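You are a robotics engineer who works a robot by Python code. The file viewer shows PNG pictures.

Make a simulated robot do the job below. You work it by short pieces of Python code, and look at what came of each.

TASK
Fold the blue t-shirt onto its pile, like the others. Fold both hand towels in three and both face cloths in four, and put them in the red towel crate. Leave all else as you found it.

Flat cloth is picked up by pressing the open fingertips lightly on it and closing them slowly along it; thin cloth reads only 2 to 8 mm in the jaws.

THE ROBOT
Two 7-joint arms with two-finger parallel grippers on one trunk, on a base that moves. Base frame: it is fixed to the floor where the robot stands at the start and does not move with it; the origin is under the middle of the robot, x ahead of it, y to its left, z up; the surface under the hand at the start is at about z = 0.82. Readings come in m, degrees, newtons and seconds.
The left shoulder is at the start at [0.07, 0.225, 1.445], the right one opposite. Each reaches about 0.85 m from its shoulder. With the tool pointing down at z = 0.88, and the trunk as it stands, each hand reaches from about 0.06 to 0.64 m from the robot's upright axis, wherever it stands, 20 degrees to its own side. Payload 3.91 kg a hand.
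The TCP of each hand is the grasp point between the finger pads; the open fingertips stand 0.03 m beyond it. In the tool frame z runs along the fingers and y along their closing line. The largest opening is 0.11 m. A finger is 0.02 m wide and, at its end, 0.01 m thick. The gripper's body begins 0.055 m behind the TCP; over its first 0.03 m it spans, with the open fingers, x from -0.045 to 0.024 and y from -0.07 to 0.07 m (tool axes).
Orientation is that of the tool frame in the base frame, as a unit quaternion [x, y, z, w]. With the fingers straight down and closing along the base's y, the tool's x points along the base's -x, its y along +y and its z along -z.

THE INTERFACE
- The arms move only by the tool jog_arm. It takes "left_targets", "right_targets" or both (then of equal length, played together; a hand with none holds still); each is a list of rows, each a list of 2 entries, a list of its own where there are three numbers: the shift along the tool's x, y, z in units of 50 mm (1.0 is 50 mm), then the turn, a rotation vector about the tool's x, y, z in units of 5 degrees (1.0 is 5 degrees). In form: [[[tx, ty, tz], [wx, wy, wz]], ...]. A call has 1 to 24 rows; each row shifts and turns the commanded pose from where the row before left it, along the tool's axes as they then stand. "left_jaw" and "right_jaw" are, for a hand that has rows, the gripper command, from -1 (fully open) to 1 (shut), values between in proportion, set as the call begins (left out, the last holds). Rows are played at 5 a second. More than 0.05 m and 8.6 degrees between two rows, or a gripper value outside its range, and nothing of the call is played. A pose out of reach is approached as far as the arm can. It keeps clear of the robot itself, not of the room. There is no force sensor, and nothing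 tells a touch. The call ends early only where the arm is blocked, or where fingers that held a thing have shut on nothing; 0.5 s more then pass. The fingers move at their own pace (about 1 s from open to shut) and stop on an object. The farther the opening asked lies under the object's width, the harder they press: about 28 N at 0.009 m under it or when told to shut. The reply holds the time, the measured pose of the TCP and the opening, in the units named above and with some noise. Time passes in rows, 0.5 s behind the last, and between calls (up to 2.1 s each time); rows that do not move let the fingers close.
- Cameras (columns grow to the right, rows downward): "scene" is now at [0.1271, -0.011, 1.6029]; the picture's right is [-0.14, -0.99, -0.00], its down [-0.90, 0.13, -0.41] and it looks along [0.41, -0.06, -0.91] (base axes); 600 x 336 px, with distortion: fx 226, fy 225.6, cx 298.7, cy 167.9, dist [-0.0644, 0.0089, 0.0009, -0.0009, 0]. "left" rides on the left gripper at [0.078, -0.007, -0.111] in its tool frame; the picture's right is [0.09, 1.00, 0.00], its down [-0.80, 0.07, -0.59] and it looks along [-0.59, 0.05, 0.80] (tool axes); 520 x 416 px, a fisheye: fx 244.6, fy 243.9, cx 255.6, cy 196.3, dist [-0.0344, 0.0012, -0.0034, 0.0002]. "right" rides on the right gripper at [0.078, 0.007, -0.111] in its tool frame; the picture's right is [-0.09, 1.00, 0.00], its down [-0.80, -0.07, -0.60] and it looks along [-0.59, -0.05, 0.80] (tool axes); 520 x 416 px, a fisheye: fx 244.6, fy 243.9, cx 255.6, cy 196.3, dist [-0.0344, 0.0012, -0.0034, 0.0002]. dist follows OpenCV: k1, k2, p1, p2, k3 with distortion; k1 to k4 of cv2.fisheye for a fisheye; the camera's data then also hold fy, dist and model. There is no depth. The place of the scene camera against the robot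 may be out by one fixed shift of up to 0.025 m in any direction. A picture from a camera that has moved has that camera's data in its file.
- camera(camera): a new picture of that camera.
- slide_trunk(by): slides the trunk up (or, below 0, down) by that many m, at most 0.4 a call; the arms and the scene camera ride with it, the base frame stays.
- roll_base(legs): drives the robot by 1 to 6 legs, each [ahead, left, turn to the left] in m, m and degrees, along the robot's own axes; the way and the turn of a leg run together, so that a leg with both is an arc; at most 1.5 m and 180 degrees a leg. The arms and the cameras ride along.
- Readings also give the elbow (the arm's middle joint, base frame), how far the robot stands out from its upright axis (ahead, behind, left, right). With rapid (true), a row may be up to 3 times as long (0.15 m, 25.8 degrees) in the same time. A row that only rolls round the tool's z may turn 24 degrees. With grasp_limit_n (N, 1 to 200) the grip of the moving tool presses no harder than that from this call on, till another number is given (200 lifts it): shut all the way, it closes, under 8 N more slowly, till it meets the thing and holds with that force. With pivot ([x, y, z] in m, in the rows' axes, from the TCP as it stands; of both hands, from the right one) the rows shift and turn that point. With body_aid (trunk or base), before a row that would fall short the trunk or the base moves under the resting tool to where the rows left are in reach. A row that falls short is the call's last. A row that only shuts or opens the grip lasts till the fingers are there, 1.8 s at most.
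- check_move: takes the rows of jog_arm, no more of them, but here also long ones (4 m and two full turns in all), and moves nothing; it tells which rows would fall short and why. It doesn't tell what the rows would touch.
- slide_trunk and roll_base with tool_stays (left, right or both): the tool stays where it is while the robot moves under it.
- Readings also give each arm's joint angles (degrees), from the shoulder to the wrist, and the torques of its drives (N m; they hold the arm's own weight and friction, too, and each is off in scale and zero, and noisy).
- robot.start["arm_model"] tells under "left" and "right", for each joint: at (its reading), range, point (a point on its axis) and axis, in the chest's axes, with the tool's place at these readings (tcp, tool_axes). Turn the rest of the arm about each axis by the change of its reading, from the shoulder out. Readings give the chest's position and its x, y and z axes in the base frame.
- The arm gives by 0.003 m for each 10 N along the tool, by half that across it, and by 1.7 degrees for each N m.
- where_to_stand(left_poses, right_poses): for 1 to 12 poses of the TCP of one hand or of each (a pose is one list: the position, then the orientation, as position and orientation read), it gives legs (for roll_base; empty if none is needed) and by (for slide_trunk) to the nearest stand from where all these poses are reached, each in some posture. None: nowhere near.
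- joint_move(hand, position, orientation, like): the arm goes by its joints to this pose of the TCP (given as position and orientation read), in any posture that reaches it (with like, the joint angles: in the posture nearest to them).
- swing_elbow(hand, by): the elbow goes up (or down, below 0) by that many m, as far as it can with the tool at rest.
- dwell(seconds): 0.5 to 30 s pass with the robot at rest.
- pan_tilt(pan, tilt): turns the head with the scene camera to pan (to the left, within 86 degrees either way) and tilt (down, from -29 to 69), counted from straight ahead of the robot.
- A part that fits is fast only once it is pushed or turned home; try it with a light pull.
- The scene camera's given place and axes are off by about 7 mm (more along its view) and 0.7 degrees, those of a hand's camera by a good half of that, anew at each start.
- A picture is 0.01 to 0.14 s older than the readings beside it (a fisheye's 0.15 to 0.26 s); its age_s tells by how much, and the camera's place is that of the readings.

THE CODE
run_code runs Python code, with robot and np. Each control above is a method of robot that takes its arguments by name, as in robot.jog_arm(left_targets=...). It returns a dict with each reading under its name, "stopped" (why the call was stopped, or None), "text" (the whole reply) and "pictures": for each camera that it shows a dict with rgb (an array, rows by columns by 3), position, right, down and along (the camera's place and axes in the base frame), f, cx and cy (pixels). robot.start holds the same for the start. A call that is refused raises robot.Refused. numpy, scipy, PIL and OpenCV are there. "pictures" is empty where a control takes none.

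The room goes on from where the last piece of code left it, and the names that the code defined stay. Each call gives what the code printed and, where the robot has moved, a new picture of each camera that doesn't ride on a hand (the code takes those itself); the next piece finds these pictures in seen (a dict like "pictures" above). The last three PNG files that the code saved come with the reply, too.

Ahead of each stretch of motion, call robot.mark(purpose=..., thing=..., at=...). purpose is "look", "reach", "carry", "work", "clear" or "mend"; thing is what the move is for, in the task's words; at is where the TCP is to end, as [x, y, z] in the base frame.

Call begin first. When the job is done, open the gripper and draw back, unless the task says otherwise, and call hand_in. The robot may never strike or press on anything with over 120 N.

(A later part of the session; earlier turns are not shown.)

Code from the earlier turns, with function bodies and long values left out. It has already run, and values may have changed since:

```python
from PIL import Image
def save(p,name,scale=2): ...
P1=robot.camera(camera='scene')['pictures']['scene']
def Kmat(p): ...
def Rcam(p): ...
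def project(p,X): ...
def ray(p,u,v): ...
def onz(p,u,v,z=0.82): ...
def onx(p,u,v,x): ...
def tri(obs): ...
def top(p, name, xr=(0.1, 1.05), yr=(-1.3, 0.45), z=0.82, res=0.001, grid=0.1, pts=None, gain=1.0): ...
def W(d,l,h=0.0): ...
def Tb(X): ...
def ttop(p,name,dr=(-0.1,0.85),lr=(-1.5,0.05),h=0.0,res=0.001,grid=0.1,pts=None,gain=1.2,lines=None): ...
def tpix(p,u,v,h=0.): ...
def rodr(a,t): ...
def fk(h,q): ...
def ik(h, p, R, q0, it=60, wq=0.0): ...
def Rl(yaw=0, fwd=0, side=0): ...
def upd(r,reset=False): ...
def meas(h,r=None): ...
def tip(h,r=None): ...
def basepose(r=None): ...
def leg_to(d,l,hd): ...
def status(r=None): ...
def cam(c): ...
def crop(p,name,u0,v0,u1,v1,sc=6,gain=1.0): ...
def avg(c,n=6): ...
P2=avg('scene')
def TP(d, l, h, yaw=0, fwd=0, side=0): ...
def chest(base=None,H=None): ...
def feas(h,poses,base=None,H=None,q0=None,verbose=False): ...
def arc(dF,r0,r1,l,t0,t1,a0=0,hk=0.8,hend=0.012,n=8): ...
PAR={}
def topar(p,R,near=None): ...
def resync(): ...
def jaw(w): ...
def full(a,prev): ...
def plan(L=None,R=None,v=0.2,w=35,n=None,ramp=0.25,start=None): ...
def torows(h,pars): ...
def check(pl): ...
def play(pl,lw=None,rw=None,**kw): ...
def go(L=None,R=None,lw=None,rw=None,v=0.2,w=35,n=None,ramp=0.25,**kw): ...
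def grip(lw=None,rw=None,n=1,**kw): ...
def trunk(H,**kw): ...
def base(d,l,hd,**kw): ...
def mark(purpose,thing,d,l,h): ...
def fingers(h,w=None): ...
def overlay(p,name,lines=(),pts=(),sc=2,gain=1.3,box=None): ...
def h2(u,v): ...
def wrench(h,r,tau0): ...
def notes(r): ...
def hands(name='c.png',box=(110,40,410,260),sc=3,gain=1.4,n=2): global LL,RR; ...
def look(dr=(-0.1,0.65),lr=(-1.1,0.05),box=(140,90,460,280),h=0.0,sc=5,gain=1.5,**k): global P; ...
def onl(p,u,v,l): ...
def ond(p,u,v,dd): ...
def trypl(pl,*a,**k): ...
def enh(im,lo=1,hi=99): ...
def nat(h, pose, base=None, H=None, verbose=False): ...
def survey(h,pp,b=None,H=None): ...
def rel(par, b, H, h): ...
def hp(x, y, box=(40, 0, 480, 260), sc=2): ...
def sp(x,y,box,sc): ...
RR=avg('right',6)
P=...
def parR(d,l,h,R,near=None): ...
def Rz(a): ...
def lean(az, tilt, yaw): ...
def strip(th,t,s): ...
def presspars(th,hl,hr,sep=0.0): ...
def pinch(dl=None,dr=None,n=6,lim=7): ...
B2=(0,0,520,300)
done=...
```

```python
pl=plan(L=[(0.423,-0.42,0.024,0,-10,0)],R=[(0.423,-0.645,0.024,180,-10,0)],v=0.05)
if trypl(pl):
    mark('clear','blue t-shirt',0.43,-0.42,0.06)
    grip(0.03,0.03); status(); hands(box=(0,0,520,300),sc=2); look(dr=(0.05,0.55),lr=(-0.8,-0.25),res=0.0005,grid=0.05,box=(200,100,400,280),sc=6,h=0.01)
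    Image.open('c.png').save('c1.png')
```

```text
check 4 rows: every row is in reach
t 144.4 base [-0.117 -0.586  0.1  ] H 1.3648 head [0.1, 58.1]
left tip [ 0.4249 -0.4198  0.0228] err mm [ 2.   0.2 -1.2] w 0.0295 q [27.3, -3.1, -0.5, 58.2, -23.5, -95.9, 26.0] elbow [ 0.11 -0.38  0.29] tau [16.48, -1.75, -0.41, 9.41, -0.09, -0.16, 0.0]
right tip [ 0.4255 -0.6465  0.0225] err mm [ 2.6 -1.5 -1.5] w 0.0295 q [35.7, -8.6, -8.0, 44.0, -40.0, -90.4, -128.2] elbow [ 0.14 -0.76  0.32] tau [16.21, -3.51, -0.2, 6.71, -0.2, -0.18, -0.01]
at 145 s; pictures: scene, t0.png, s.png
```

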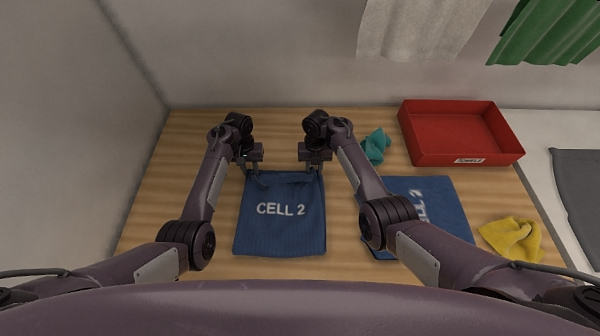

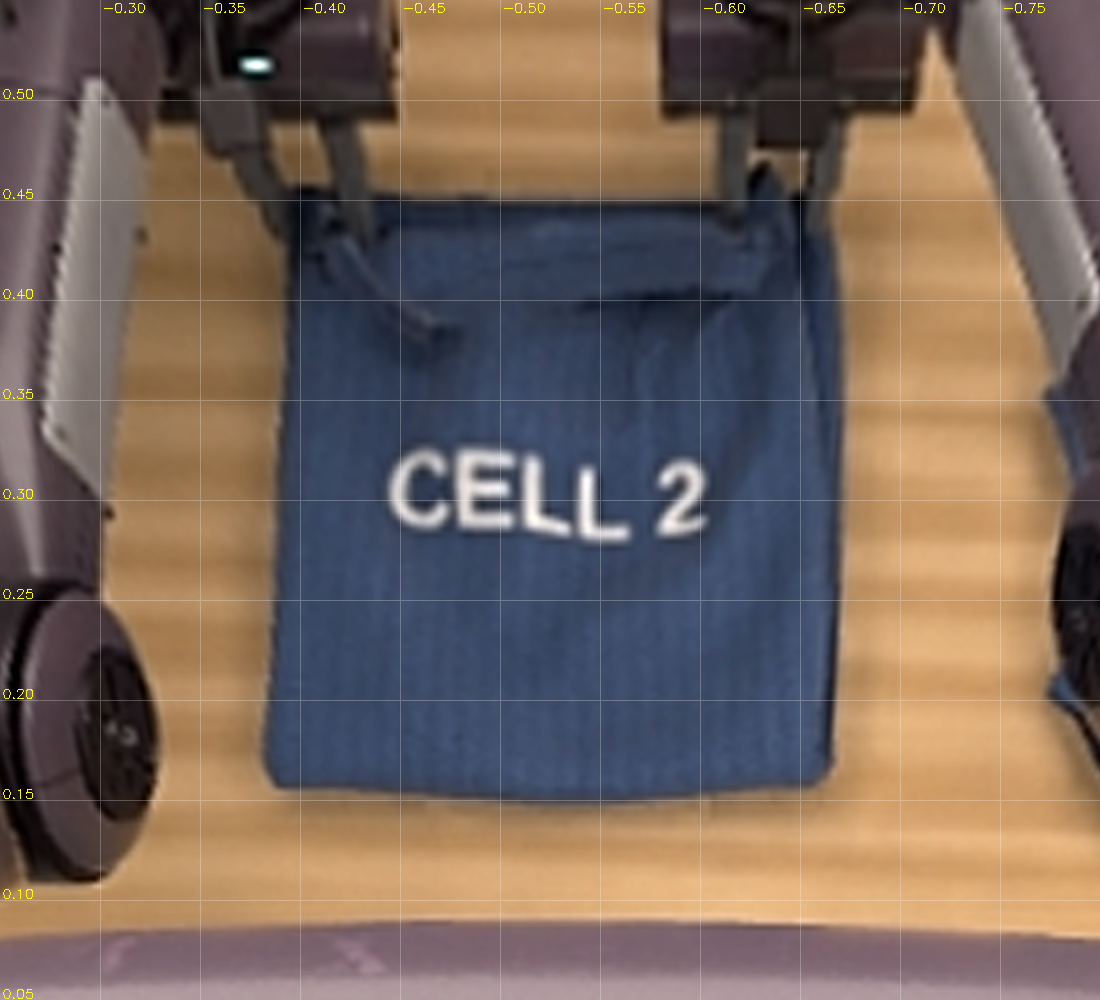

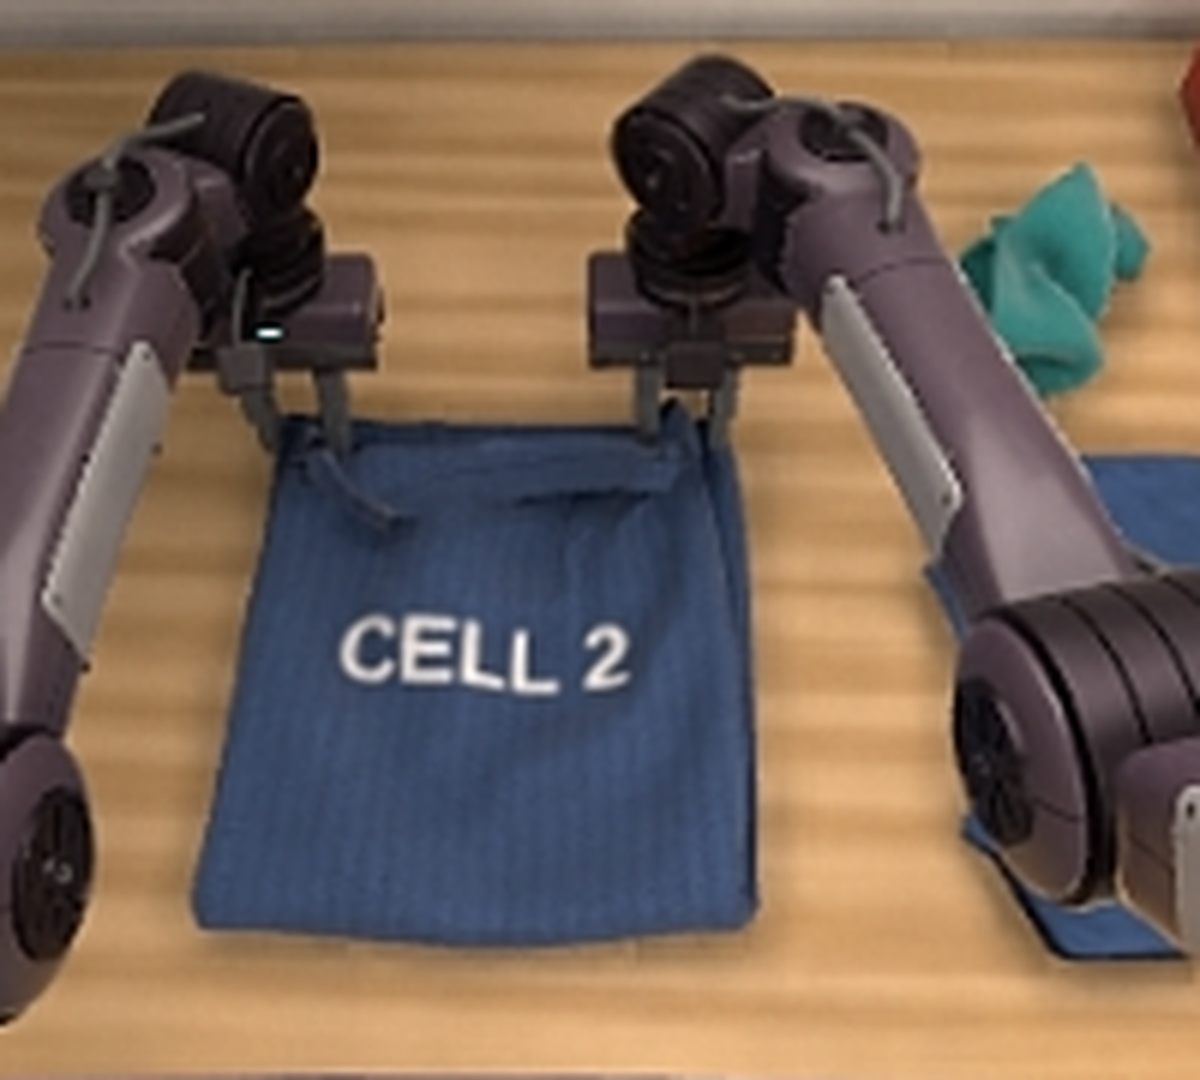

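View /workdir/runs/start0/c.png

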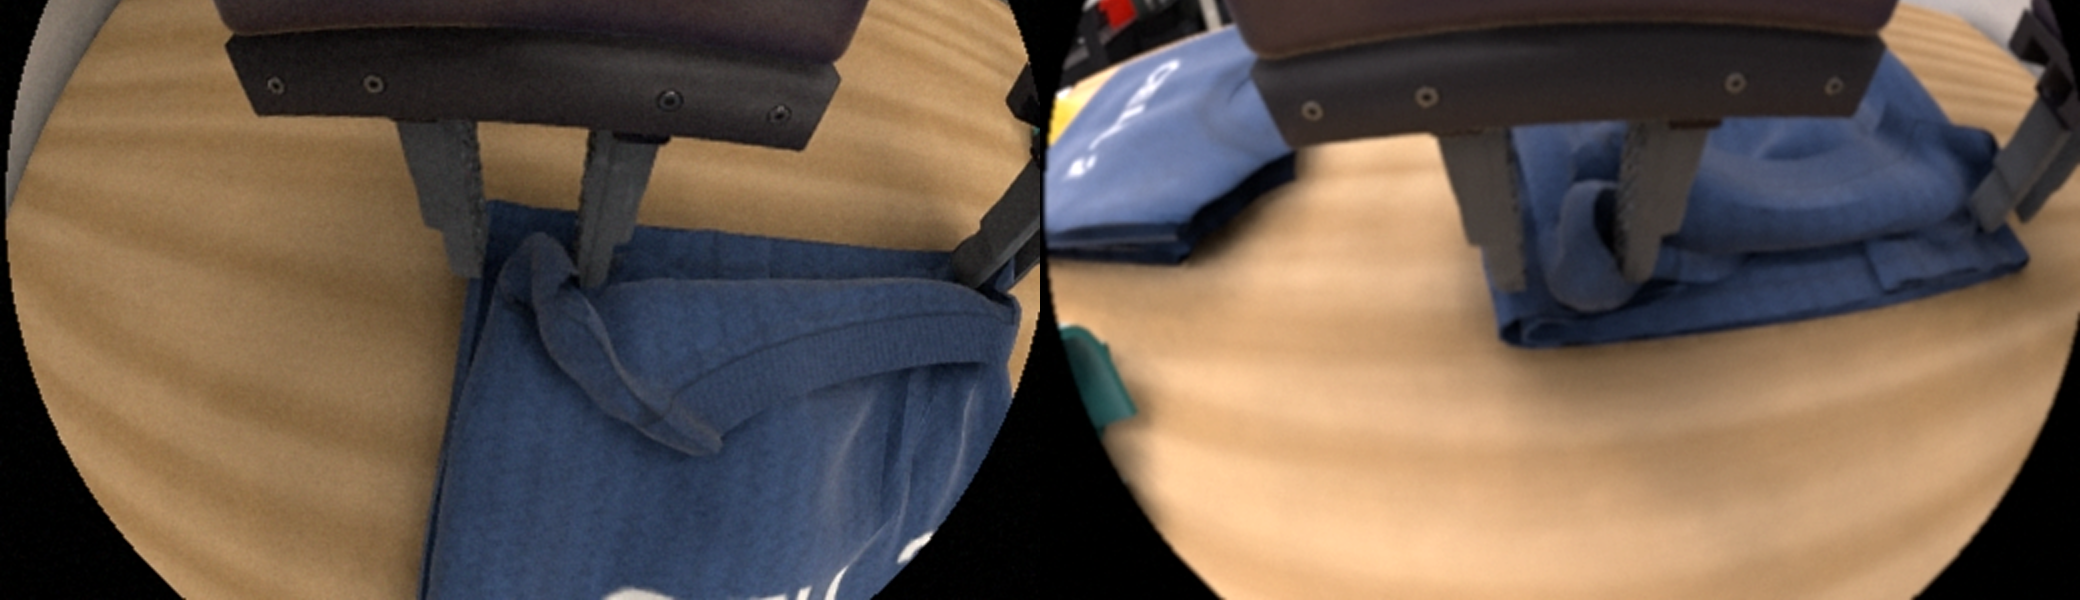

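```python
LLa,RRa,Pa=LL,RR,P
print(Tb(tri([hp(720,447,B2,2),sp(410,520,(200,100,400,280),6)])[0]))
mark('work','blue t-shirt',0.35,-0.46,0.05)
pl=plan(L=[(0.425,-0.42,0.05,0,-5,0),(0.355,-0.452,0.055,0,12,0)],R=[(0.425,-0.645,0.05,180,-5,0),(0.355,-0.622,0.055,180,12,0)],v=[0.07,0.12])
if trypl(pl,0.024,0.024):
    status(); look(dr=(0.05,0.55),lr=(-0.8,-0.25),res=0.0005,grid=0.05,box=(200,100,400,280),sc=6,h=0.015); hands('c1.png',box=(0,0,520,300),sc=2)
```

```text
[ 0.36964034 -0.48094717  0.038469  ]
check 7 rows: every row is in reach
t 146.5 base [-0.117 -0.586  0.1  ] H 1.3648 head [0.1, 58.1]
left tip [ 0.3568 -0.4518  0.0537] err mm [ 1.8  0.4 -1.2] w 0.0236 q [-0.5, 4.6, -12.9, 99.2, -23.2, -85.5, 36.8] elbow [-0.03 -0.34  0.24] tau [9.59, -2.8, 0.88, 9.8, 0.13, 0.1, 0.02]
right tip [ 0.3572 -0.6226  0.0544] err mm [ 2.3 -0.4 -0.5] w 0.0236 q [11.2, 3.7, -27.2, 89.2, -43.6, -86.0, -109.0] elbow [ 0.03 -0.82  0.25] tau [10.47, -3.52, 1.52, 7.22, 0.19, -0.09, -0.1]
at 147 s; pictures: scene, t0.png, s.png
```

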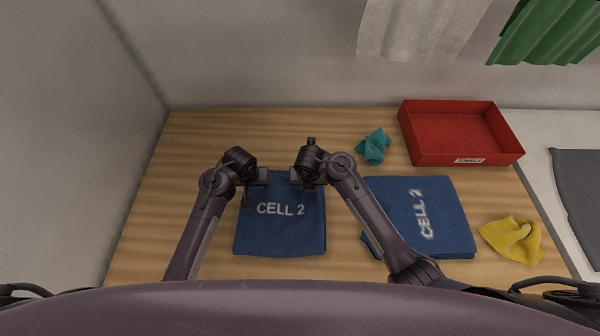

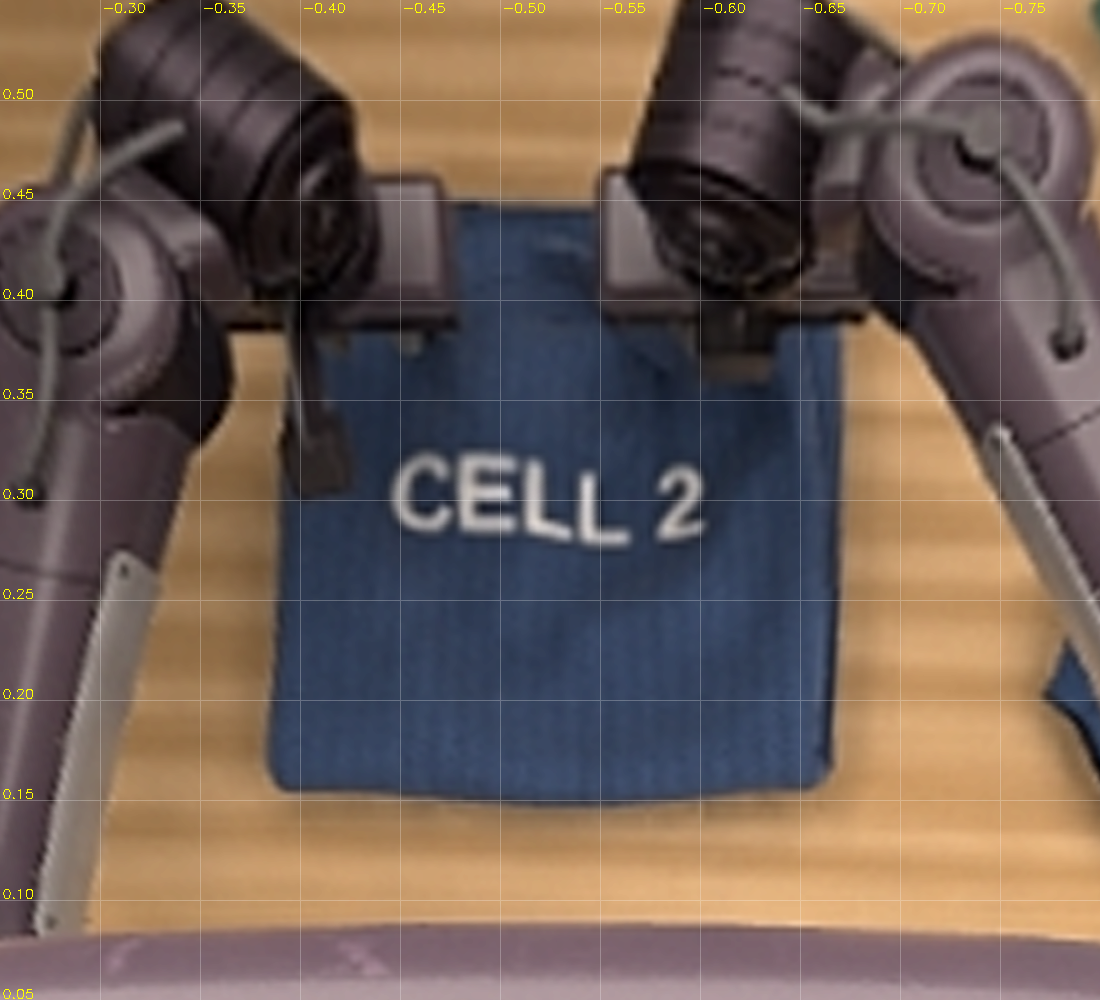

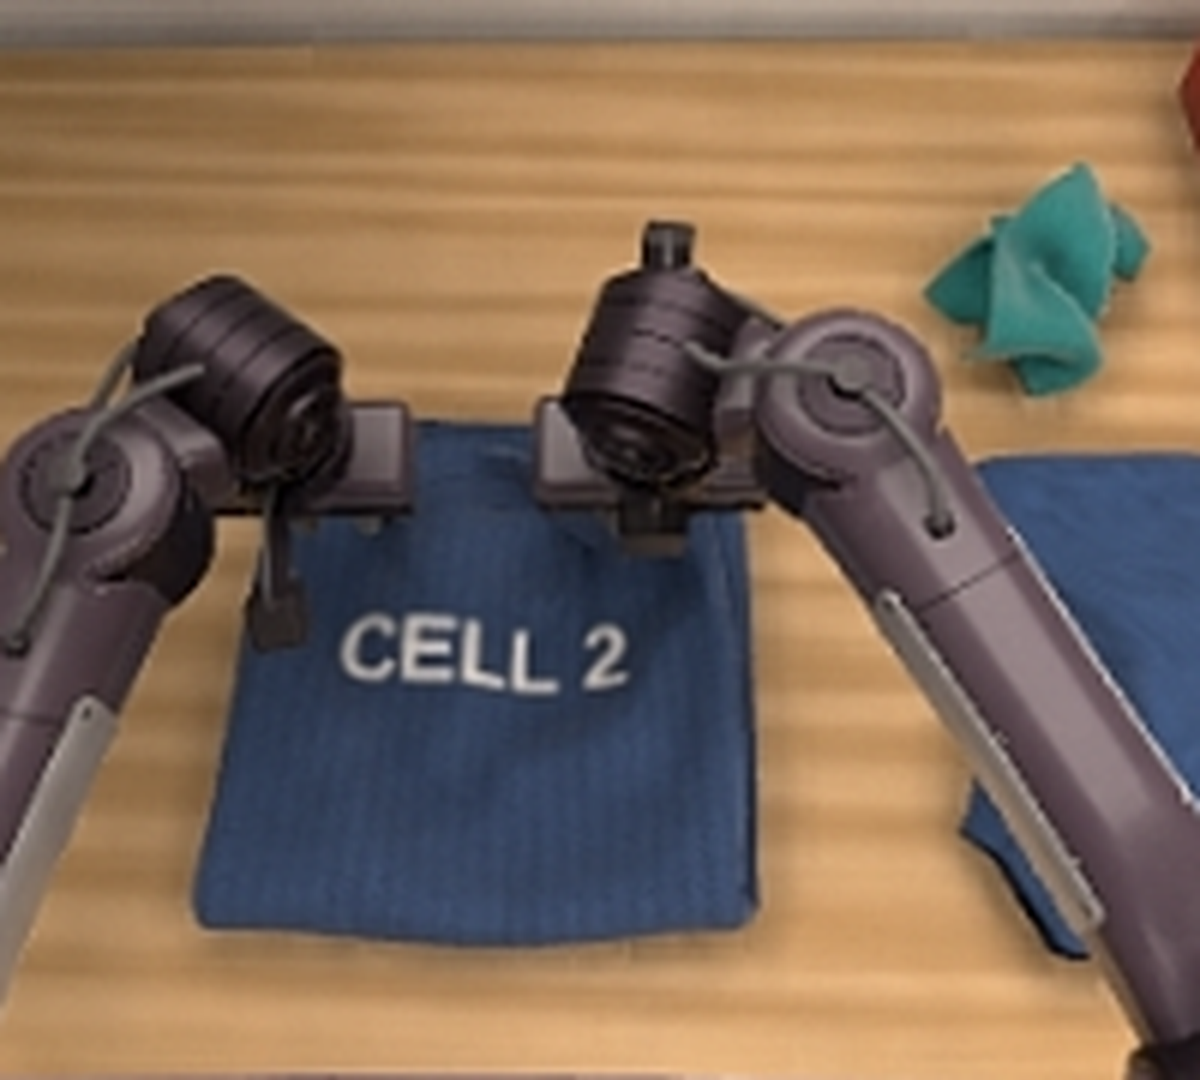

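View /workdir/runs/start0/c1.png

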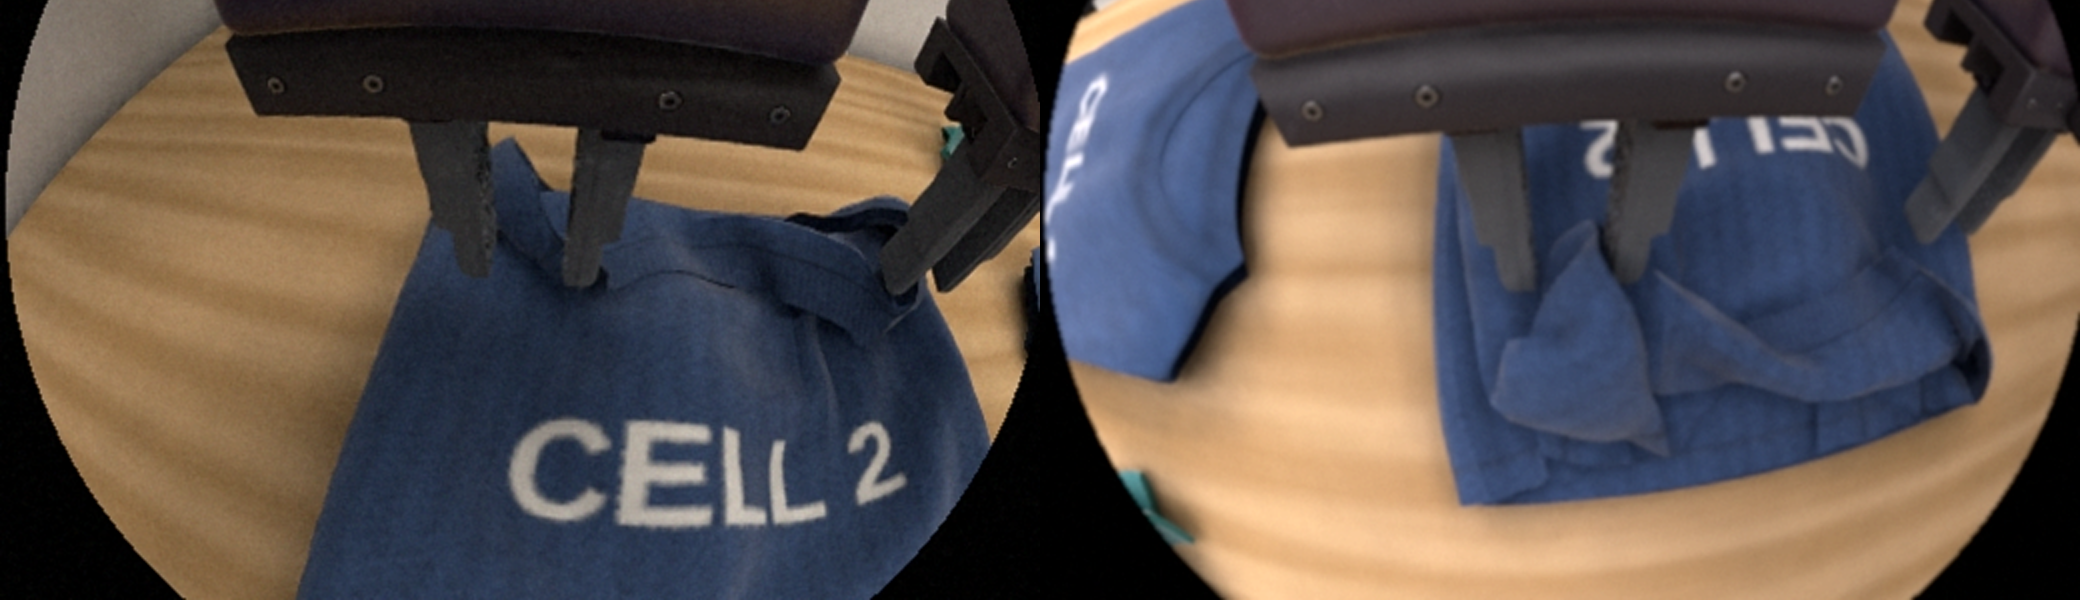

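```python
LL=avg('left',5); RR=avg('right',5)
Image.fromarray(enh(overlay(LL,None,sc=5,box=(30,100,340,240),gain=1.4))[::-1,::-1]).save('c0.png')
Image.fromarray(enh(overlay(RR,None,sc=5,box=(30,30,340,240),gain=1.2))[::-1,::-1]).save('c1.png')
for nm,a,b in[('C left',(509,470),(1868,153)),('2 tip',(905,490),(1590,130)),('left neck',(612,288),(1885,255)),('left corner',(512,138),(1985,345)),('right neck',(883,345),(1657,270))]:
    X,e=tri([hp(*a,B2,2),hp(*b,B2,2)]); print(nm,Tb(X).round(3),e)
```

```text
C left [ 0.299 -0.452  0.017] [array([-0.1, -0.2]), array([-0.1, -0.1])]
2 tip [ 0.279 -0.605  0.019] [array([0.9, 0.4]), array([0.6, 0.8])]
left neck [ 0.363 -0.483  0.039] [array([-0.1, -0.2]), array([-0.1, -0.1])]
left corner [ 0.419 -0.443  0.059] [array([-2.6, -4.3]), array([-3.9, -0.5])]
right neck [ 0.347 -0.594  0.034] [array([7.7, 6.5]), array([8.3, 9. ])]
at 147 s; pictures: c0.png, c1.png
```

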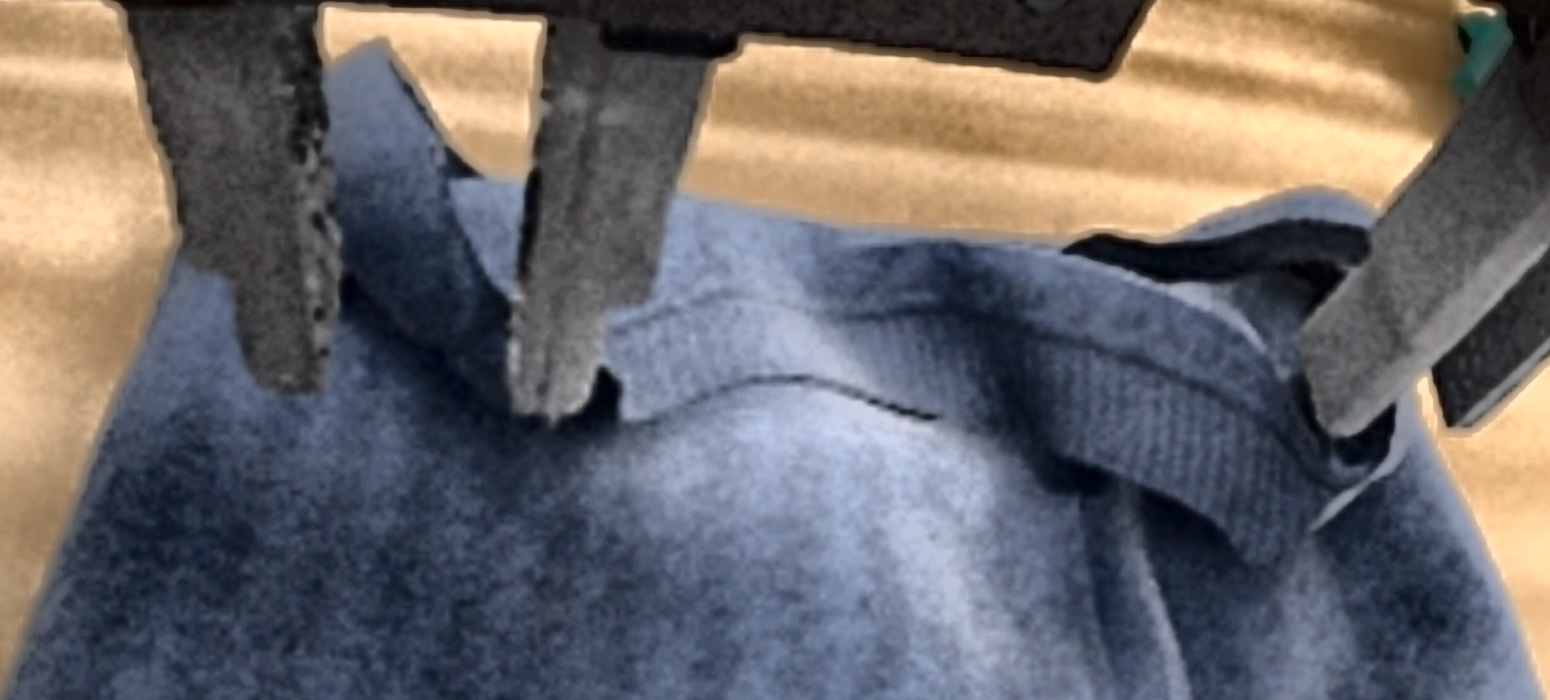

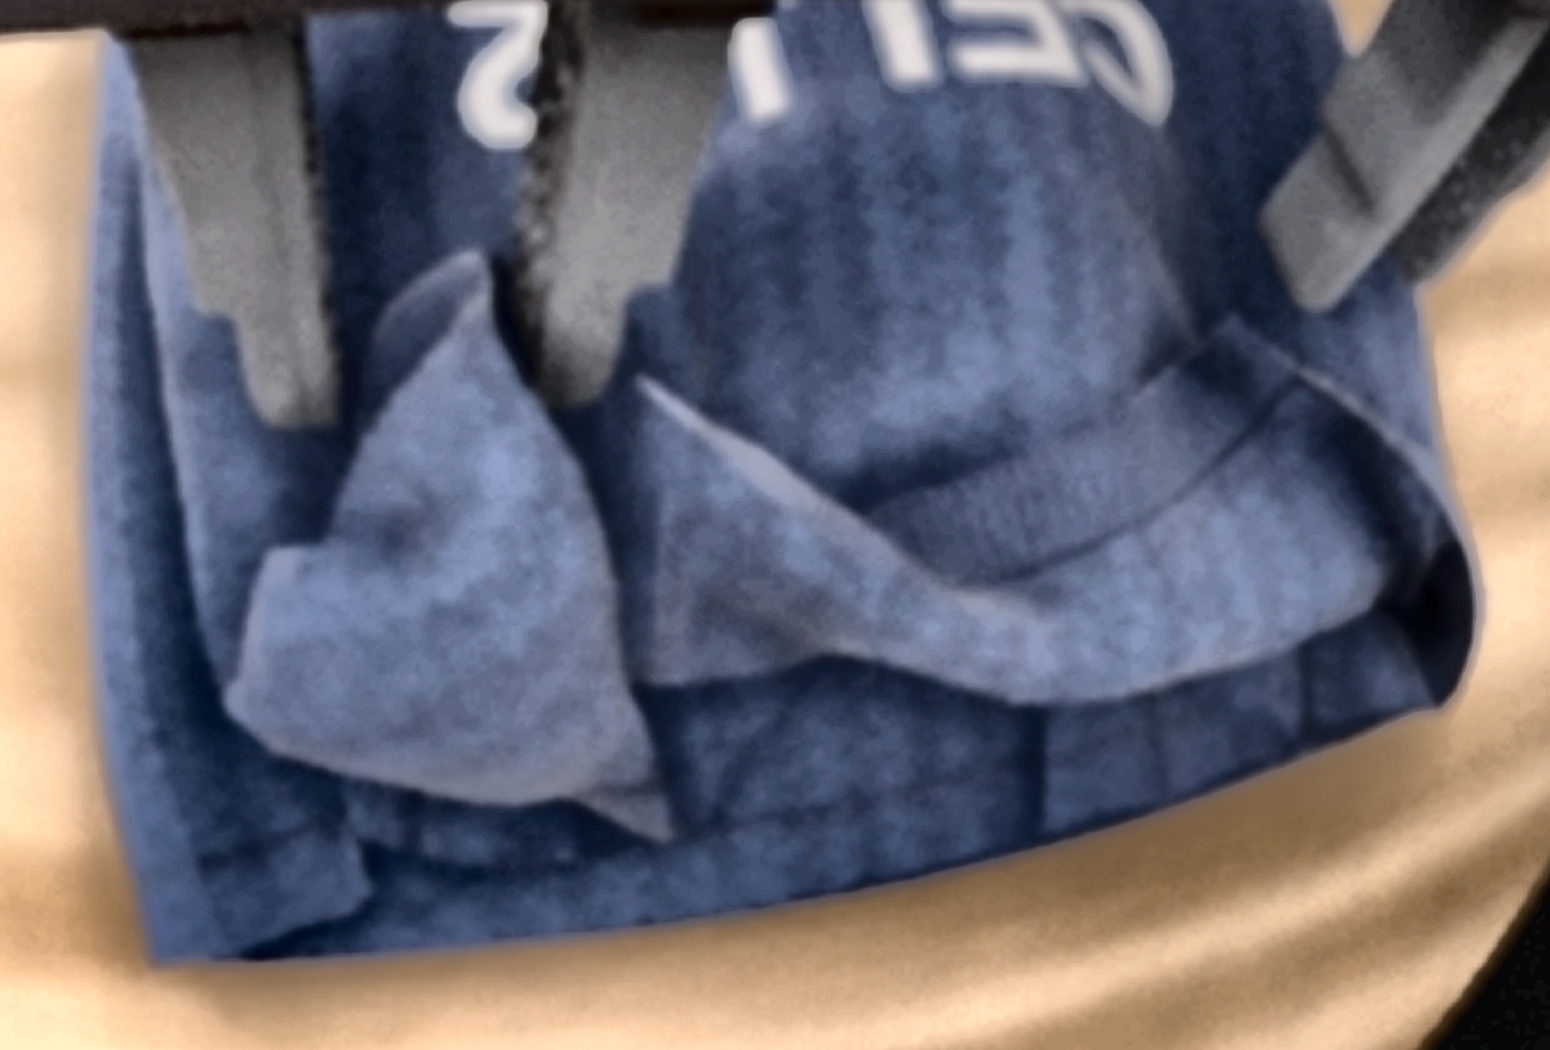

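```python
mark('work','blue t-shirt',0.5,-0.445,0.03)
pl=plan(L=[(0.325,-0.446,0.05,0,14,0),(0.333,-0.446,0.027,0,14,0),(0.42,-0.444,0.027,0,12,0),(0.495,-0.438,0.022,0,10,0),(0.53,-0.438,0.06,0,10,0)],
        R=[(0.32,-0.618,0.055,180,14,0),(0.322,-0.613,0.028,180,14,0),(0.42,-0.617,0.027,180,12,0),(0.495,-0.624,0.022,180,10,0),(0.53,-0.624,0.06,180,10,0)],v=[0.08,0.06,0.09,0.09,0.1])
if trypl(pl,0.062,0.024):
    status(); look(dr=(0.05,0.55),lr=(-0.8,-0.25),res=0.0005,grid=0.05,box=(200,100,400,280),sc=6,h=0.015); hands('t0.png',box=(0,0,520,300),sc=2)
```

```text
check 20 rows: every row is in reach
t 151.7 base [-0.117 -0.586  0.1  ] H 1.3643 head [0.1, 58.1]
left tip [ 0.532  -0.4384  0.0596] err mm [ 2.  -0.4 -0.4] w 0.0616 q [34.8, 0.0, -10.2, 54.5, -20.4, -77.8, 29.2] elbow [ 0.14 -0.36  0.31] tau [18.99, -1.51, 1.6, 9.45, 0.13, 0.18, -0.01]
right tip [ 0.5316 -0.6252  0.0596] err mm [ 1.6 -1.2 -0.4] w 0.0236 q [47.2, -4.6, -27.6, 37.6, -37.3, -68.7, -119.7] elbow [ 0.18 -0.78  0.36] tau [19.4, -2.81, 1.79, 6.65, 0.29, 0.12, -0.06]
at 152 s; pictures: scene, s.png
```

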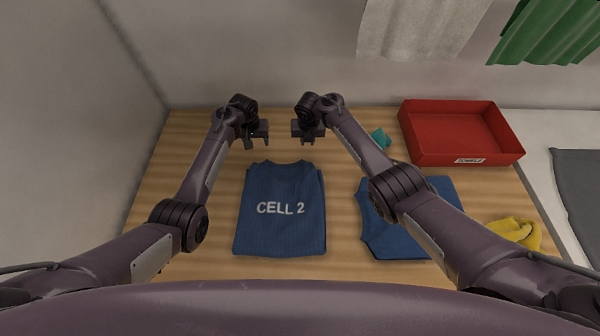

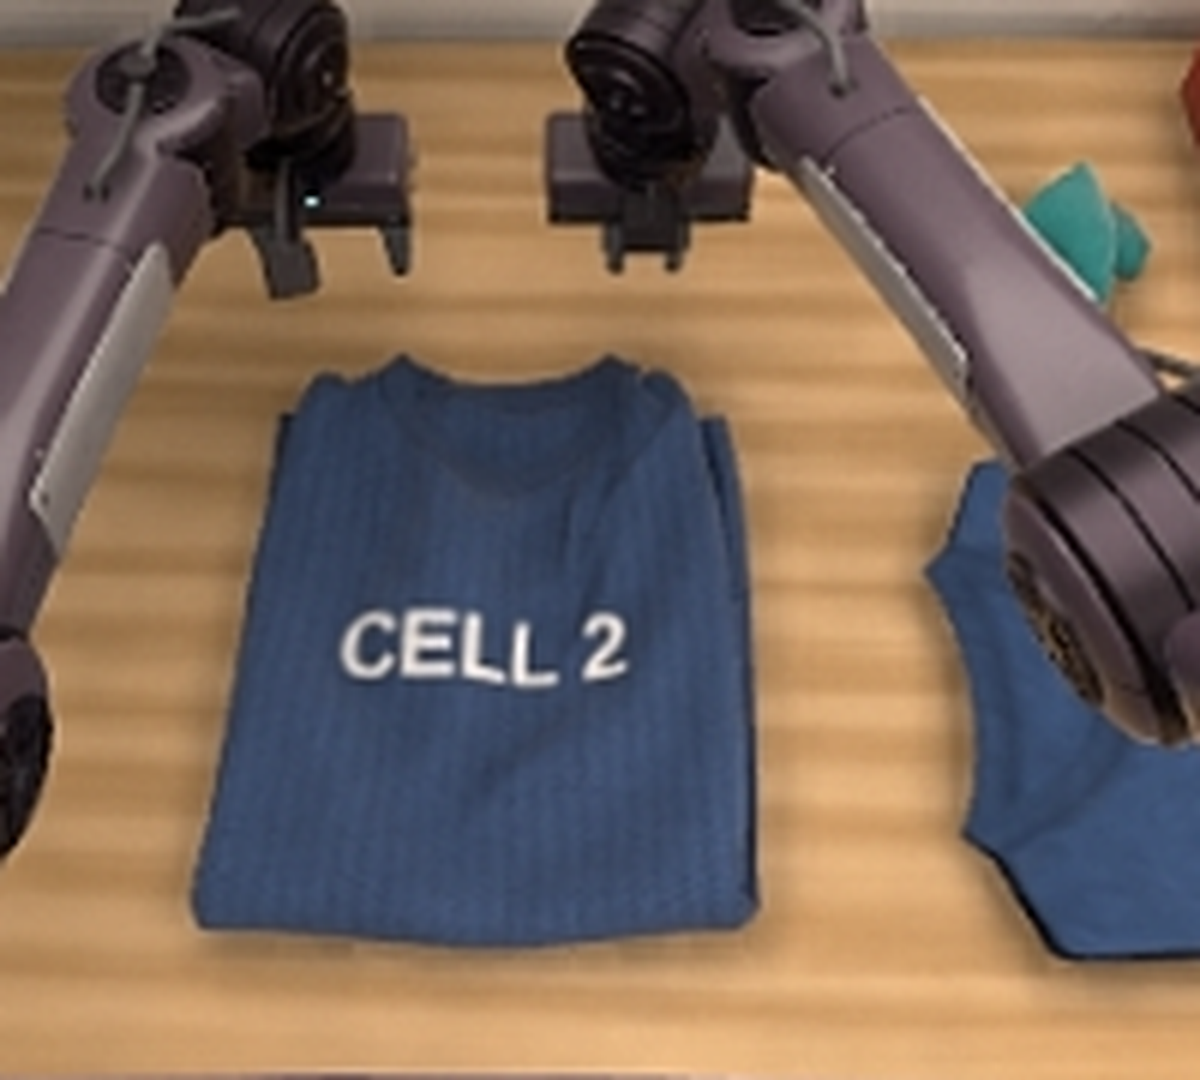

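```python
P=avg('scene',6); P5=P
ttop(P,'t0.png',dr=(0.05,0.6),lr=(-1.2,-0.3),res=0.0006,grid=0.05,h=0.015,gain=1.5)
crop(P,'s.png',330,0,600,110,6,1.5)
def t3(x,y): return (x+.5)/3-.5,(y+.5)/3-.5
for nm,a,b in[('white BL',t3(722,360),(350+135/5,243/5)),('white BR',t3(886,306),(350+517/5,249/5)),('green BL',t3(934,290),(350+635/5,268/5)),('green BR',t3(1047,243),(350+990/5,262/5))]:
    X,e=tri([(P1,*a),(P2,*b)]); print(nm,Tb(X).round(3),e)
```

```text
white BL [ 0.509 -0.711  0.412] [array([-0.1,  0.2]), array([ 0.2, -0.2])]
white BR [ 0.381 -0.86   0.486] [array([ 0.4, -0.6]), array([-0.9,  0.6])]
green BL [ 0.424 -0.969  0.456] [array([-0.1,  0.1]), array([ 0.2, -0.1])]
green BR [ 0.385 -1.13   0.491] [array([ 0.1, -0.2]), array([-0.3,  0.2])]
at 152 s; pictures: t0.png, s.png
```

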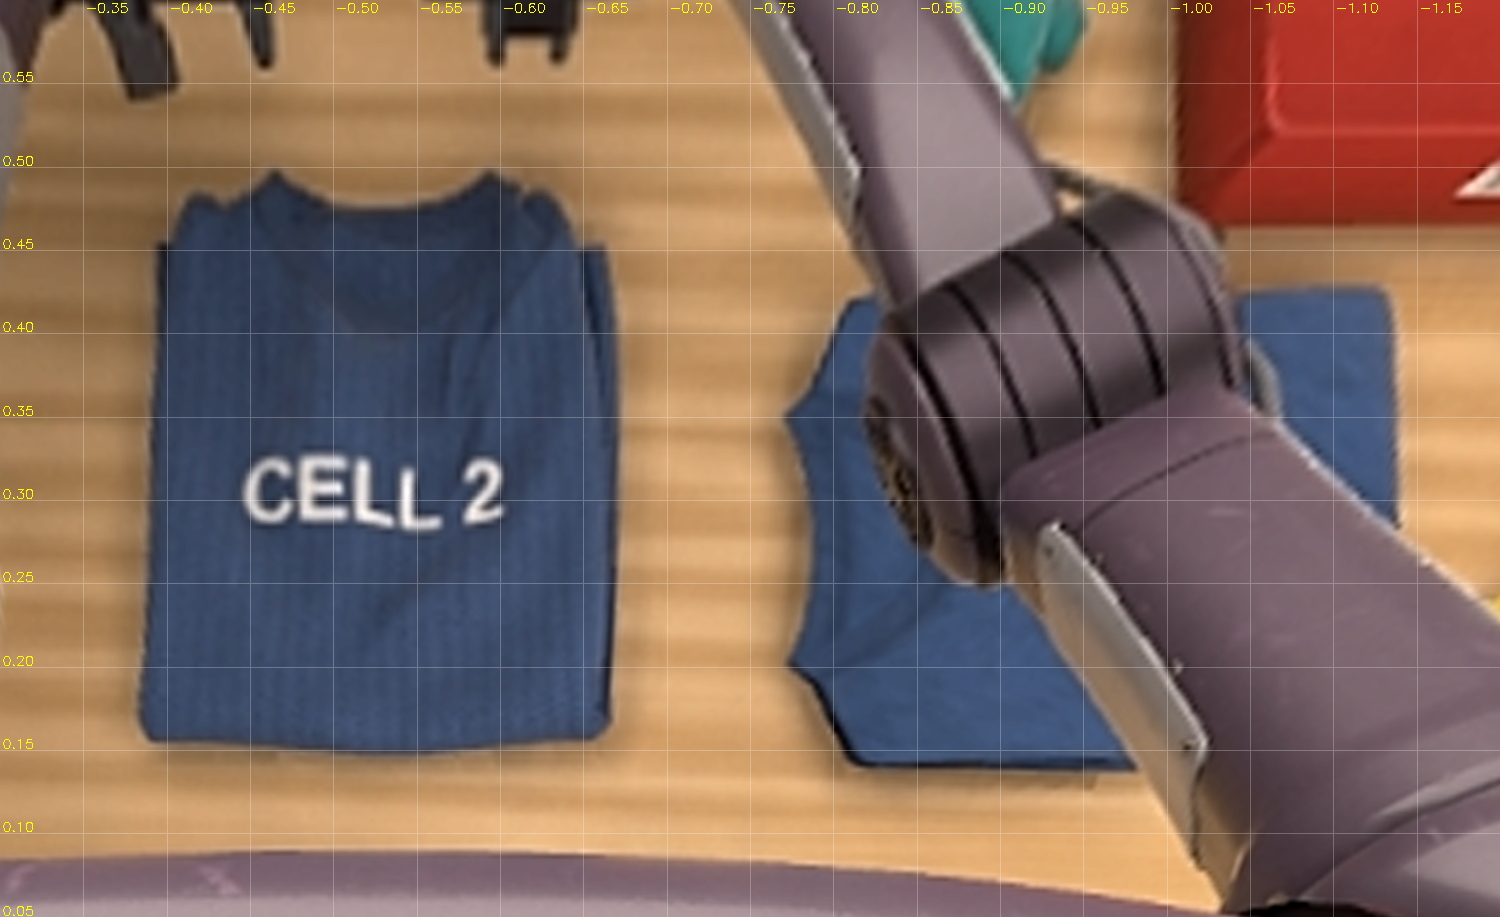

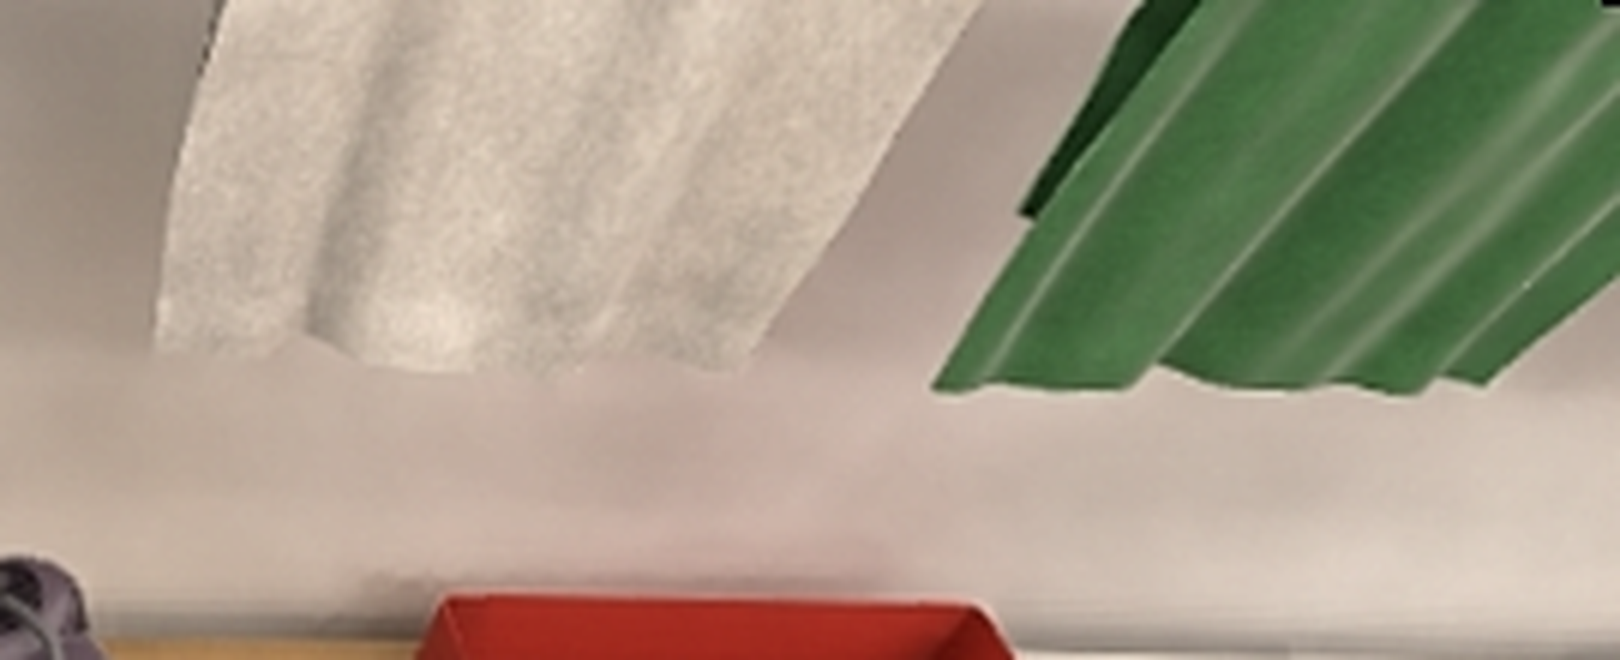

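```python
def c6(x,y): return 330+(x+.5)/6-.5,(y+.5)/6-.5
for nm,a,b,c_ in[('white BL',t3(722,360),(350+135/5-.4,243/5-.4),c6(155,352)),('white BR',t3(886,306),(350+517/5-.4,249/5-.4),c6(742,372)),('green BL',t3(934,290),(350+635/5-.4,268/5-.4),c6(931,388)),('green BR',t3(1047,243),(350+990/5-.4,262/5-.4),c6(1487,386))]:
    X,e=tri([(P1,*a),(P2,*b),(P5,*c_)]); print(nm,Tb(X).round(3),e, Tb(tri([(P2,*b),(P5,*c_)])[0]).round(3))
```

```text
white BL [ 0.537 -0.722  0.395] [array([-0.4,  0.2]), array([0.7, 0.3]), array([-0.3, -0.4])] [ 0.575 -0.733  0.373]
white BR [ 0.408 -0.878  0.472] [array([-0.6, -1. ]), array([-1.1,  0.5]), array([1.5, 1.4])] [ 0.502 -0.946  0.418]
green BL [ 0.535 -1.062  0.391] [array([-1.3, -0.1]), array([0.1, 0.5]), array([2. , 0.4])] [ 0.619 -1.133  0.342]
green BR [ 0.548 -1.329  0.399] [array([-0.7, -0.6]), array([-0.1,  1.3]), array([0.8, 0. ])] [ 0.554 -1.333  0.397]
at 152 s; pictures: none, as the robot has not moved
```

```python
mark('reach','blue t-shirt',0.32,-0.44,0.01)
base(-0.185,-0.70,18); status()
def pk(th,hl,hr,sep=0.0):
    u=np.clip(th/91,0,1); c=np.array([0.32,-0.528])*(1-u)+np.array([0.279,-0.528])*u
    a=np.radians(th-1); e=np.array([-np.sin(a),np.cos(a)])*(0.087+sep)
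    return (*(c+e),hl,th-91,0,0),(*(c-e),hr,th+89,0,0)
a,b=pk(0,0.04,0.04)
pl=plan(L=[(0.40,-0.42,0.065,-45,3,0),a],R=[(0.42,-0.61,0.065,140,3,0),b],v=0.2,w=40)
c=check(pl)
pl2=plan(L=[(0.40,-0.42,0.065,-45,3,0),a]+[pk(t,0.01,0.01)[0] for t in np.linspace(0,91,7)],R=[(0.42,-0.61,0.065,140,3,0),b]+[pk(t,0.01,0.01)[1] for t in np.linspace(0,91,7)],v=0.2,w=40); check(pl2)
```

```text
t 153.7 base [-0.186 -0.698 17.8  ] H 1.3643 head [0.1, 58.1]
left tip [ 0.3859 -0.3574  0.0593] err mm [0. 0. 0.] w 0.0616 q [34.8, 0.0, -10.2, 54.4, -20.3, -77.8, 29.2] elbow [-0.01 -0.41  0.31] tau [19.76, -2.27, 0.94, 9.21, 0.27, 0.22, -0.02]
right tip [ 0.4434 -0.5361  0.0593] err mm [0. 0. 0.] w 0.0236 q [47.2, -4.5, -27.6, 37.4, -37.2, -68.6, -119.8] elbow [ 0.16 -0.79  0.36] tau [19.65, -3.2, 1.74, 6.57, 0.32, 0.14, -0.08]
check 17 rows: every row is in reach
check 38 rows: every row is in reach
at 154 s; pictures: scene
```

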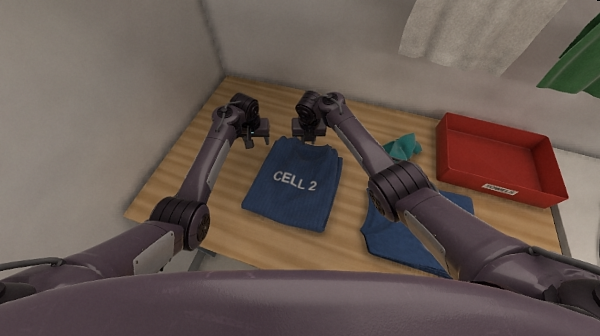

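```python
pl=plan(L=[(0.36,-0.39,0.06,-40,3,0),a],R=[(0.39,-0.61,0.06,143,3,0),b],v=0.2,w=40)
if trypl(pl,0.11,0.11):
    a,b=pk(0,0.007,0.007)
    go(L=[a],R=[b],v=0.04); status(); hands(box=(0,0,520,300),sc=2)
```

```text
check 17 rows: every row is in reach
t 159.8 base [-0.186 -0.698 17.8  ] H 1.3645 head [0.1, 58.1]
left tip [ 0.3217 -0.4405  0.0095] err mm [0.1 0.4 2.5] w 0.1095 q [39.8, 2.2, -26.3, 43.4, -60.0, -69.4, -30.8] elbow [ 0.01 -0.4   0.33] tau [17.51, -2.73, 2.2, 6.76, 0.36, 0.1, 0.01]
right tip [ 0.3188 -0.6143  0.0095] err mm [0.2 0.6 2.5] w 0.11 q [14.5, -4.4, -17.9, 73.4, -4.8, -88.1, -48.2] elbow [ 0.03 -0.83  0.26] tau [10.89, -3.17, -0.01, 5.78, 0.1, 0.02, 0.01]
at 160 s; pictures: scene
```

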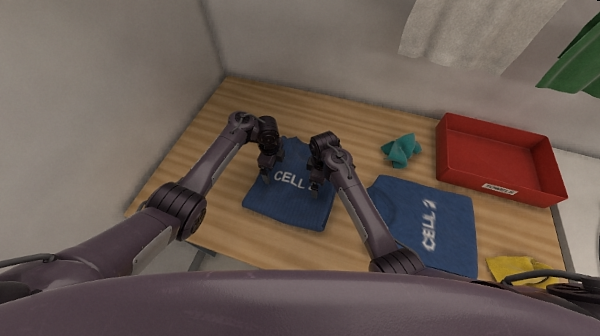

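```python
def segd(a,b,c,d):
    t=np.linspace(0,1,25)[:,None]; A=a+(b-a)*t; B=c+(d-c)*t
    return np.linalg.norm(A[:,None]-B[None],axis=2).min()
def links(h,q,base=None,H=None):
    c,A=chest(base,H); x,R,pts,_=fk(h,q); w=lambda v:Tb(c+A@v)
    return [(w(pts[1]),w(pts[3]),0.06),(w(pts[3]),w(pts[4]),0.05),(w(pts[4]),w(pts[5]),0.05),(w(pts[5]),w(x-0.07*R[:,2]),0.045),(w(x-0.075*R[:,2]-0.05*R[:,1]),w(x-0.075*R[:,2]+0.05*R[:,1]),0.04),(w(x-0.111*R[:,2]),w(x-0.111*R[:,2]+0.078*R[:,0]),0.025)]
def gap(ql,qr,base=None,H=None):
    return min(segd(a,b,c,d)-r-s_ for a,b,r in links('left',ql,base,H) for c,d,s_ in links('right',qr,base,H))
ths=np.linspace(0,91,7)[1:]
pl=plan(L=[pk(t,0.007,0.007,0.002)[0] for t in ths],R=[pk(t,0.007,0.007,0.002)[1] for t in ths],v=0.1,w=28)
_,QL=feas('left',[TP(*a) for a in pl['left']]); _,QR=feas('right',[TP(*a) for a in pl['right']])
print([round(gap(a,b),3) for a,b in zip(QL,QR)]); print(QL[-1].round(),QR[-1].round()); check(pl)
```

```text
[np.float64(0.074), np.float64(0.074), np.float64(0.075), np.float64(0.078), np.float64(0.079), np.float64(0.078), np.float64(0.078), np.float64(0.078), np.float64(0.078), np.float64(0.078), np.float64(0.078), np.float64(0.078), np.float64(0.078), np.float64(0.078), np.float64(0.078), np.float64(0.076), np.float64(0.069), np.float64(0.064), np.float64(0.062)]
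[  3.  -1. -22.  87. -33. -90.  37.] [  45.  -10.  -25.   29.  -35.  -71. -104.]
check 19 rows: every row is in reach
at 160 s; pictures: scene
```

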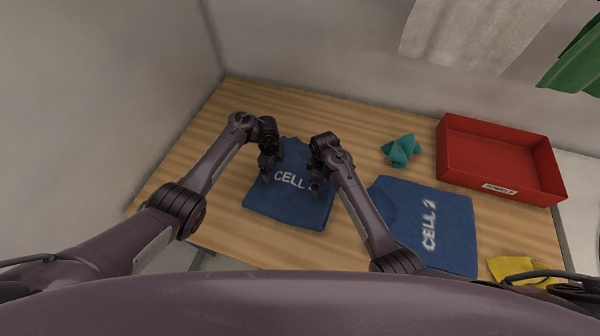

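```python
mark('work','blue t-shirt',0.19,-0.528,0.008)
play(pl); status(); look(dr=(0.0,0.6),lr=(-1.2,-0.25),res=0.0006,grid=0.05,box=(200,100,500,300),sc=5,h=0.015); hands('s.png',box=(0,0,520,300),sc=2)
```

```text
t 164.0 base [-0.186 -0.698 17.8  ] H 1.3644 head [0.1, 58.1]
left tip [ 0.191  -0.5275  0.0095] err mm [0.7 0.5 2.5] w 0.1093 q [2.1, -0.8, -21.8, 88.6, -34.3, -90.4, 38.5] elbow [-0.16 -0.46  0.25] tau [6.79, -5.5, -0.12, 6.78, -0.06, 0.02, 0.04]
right tip [ 0.3696 -0.5273  0.0093] err mm [1.4 0.7 2.3] w 0.11 q [43.5, -9.5, -24.8, 32.2, -34.9, -72.0, -104.1] elbow [ 0.14 -0.77  0.34] tau [16.59, -4.3, 0.79, 5.46, 0.13, 0.33, -0.11]
at 164 s; pictures: scene, t0.png
```

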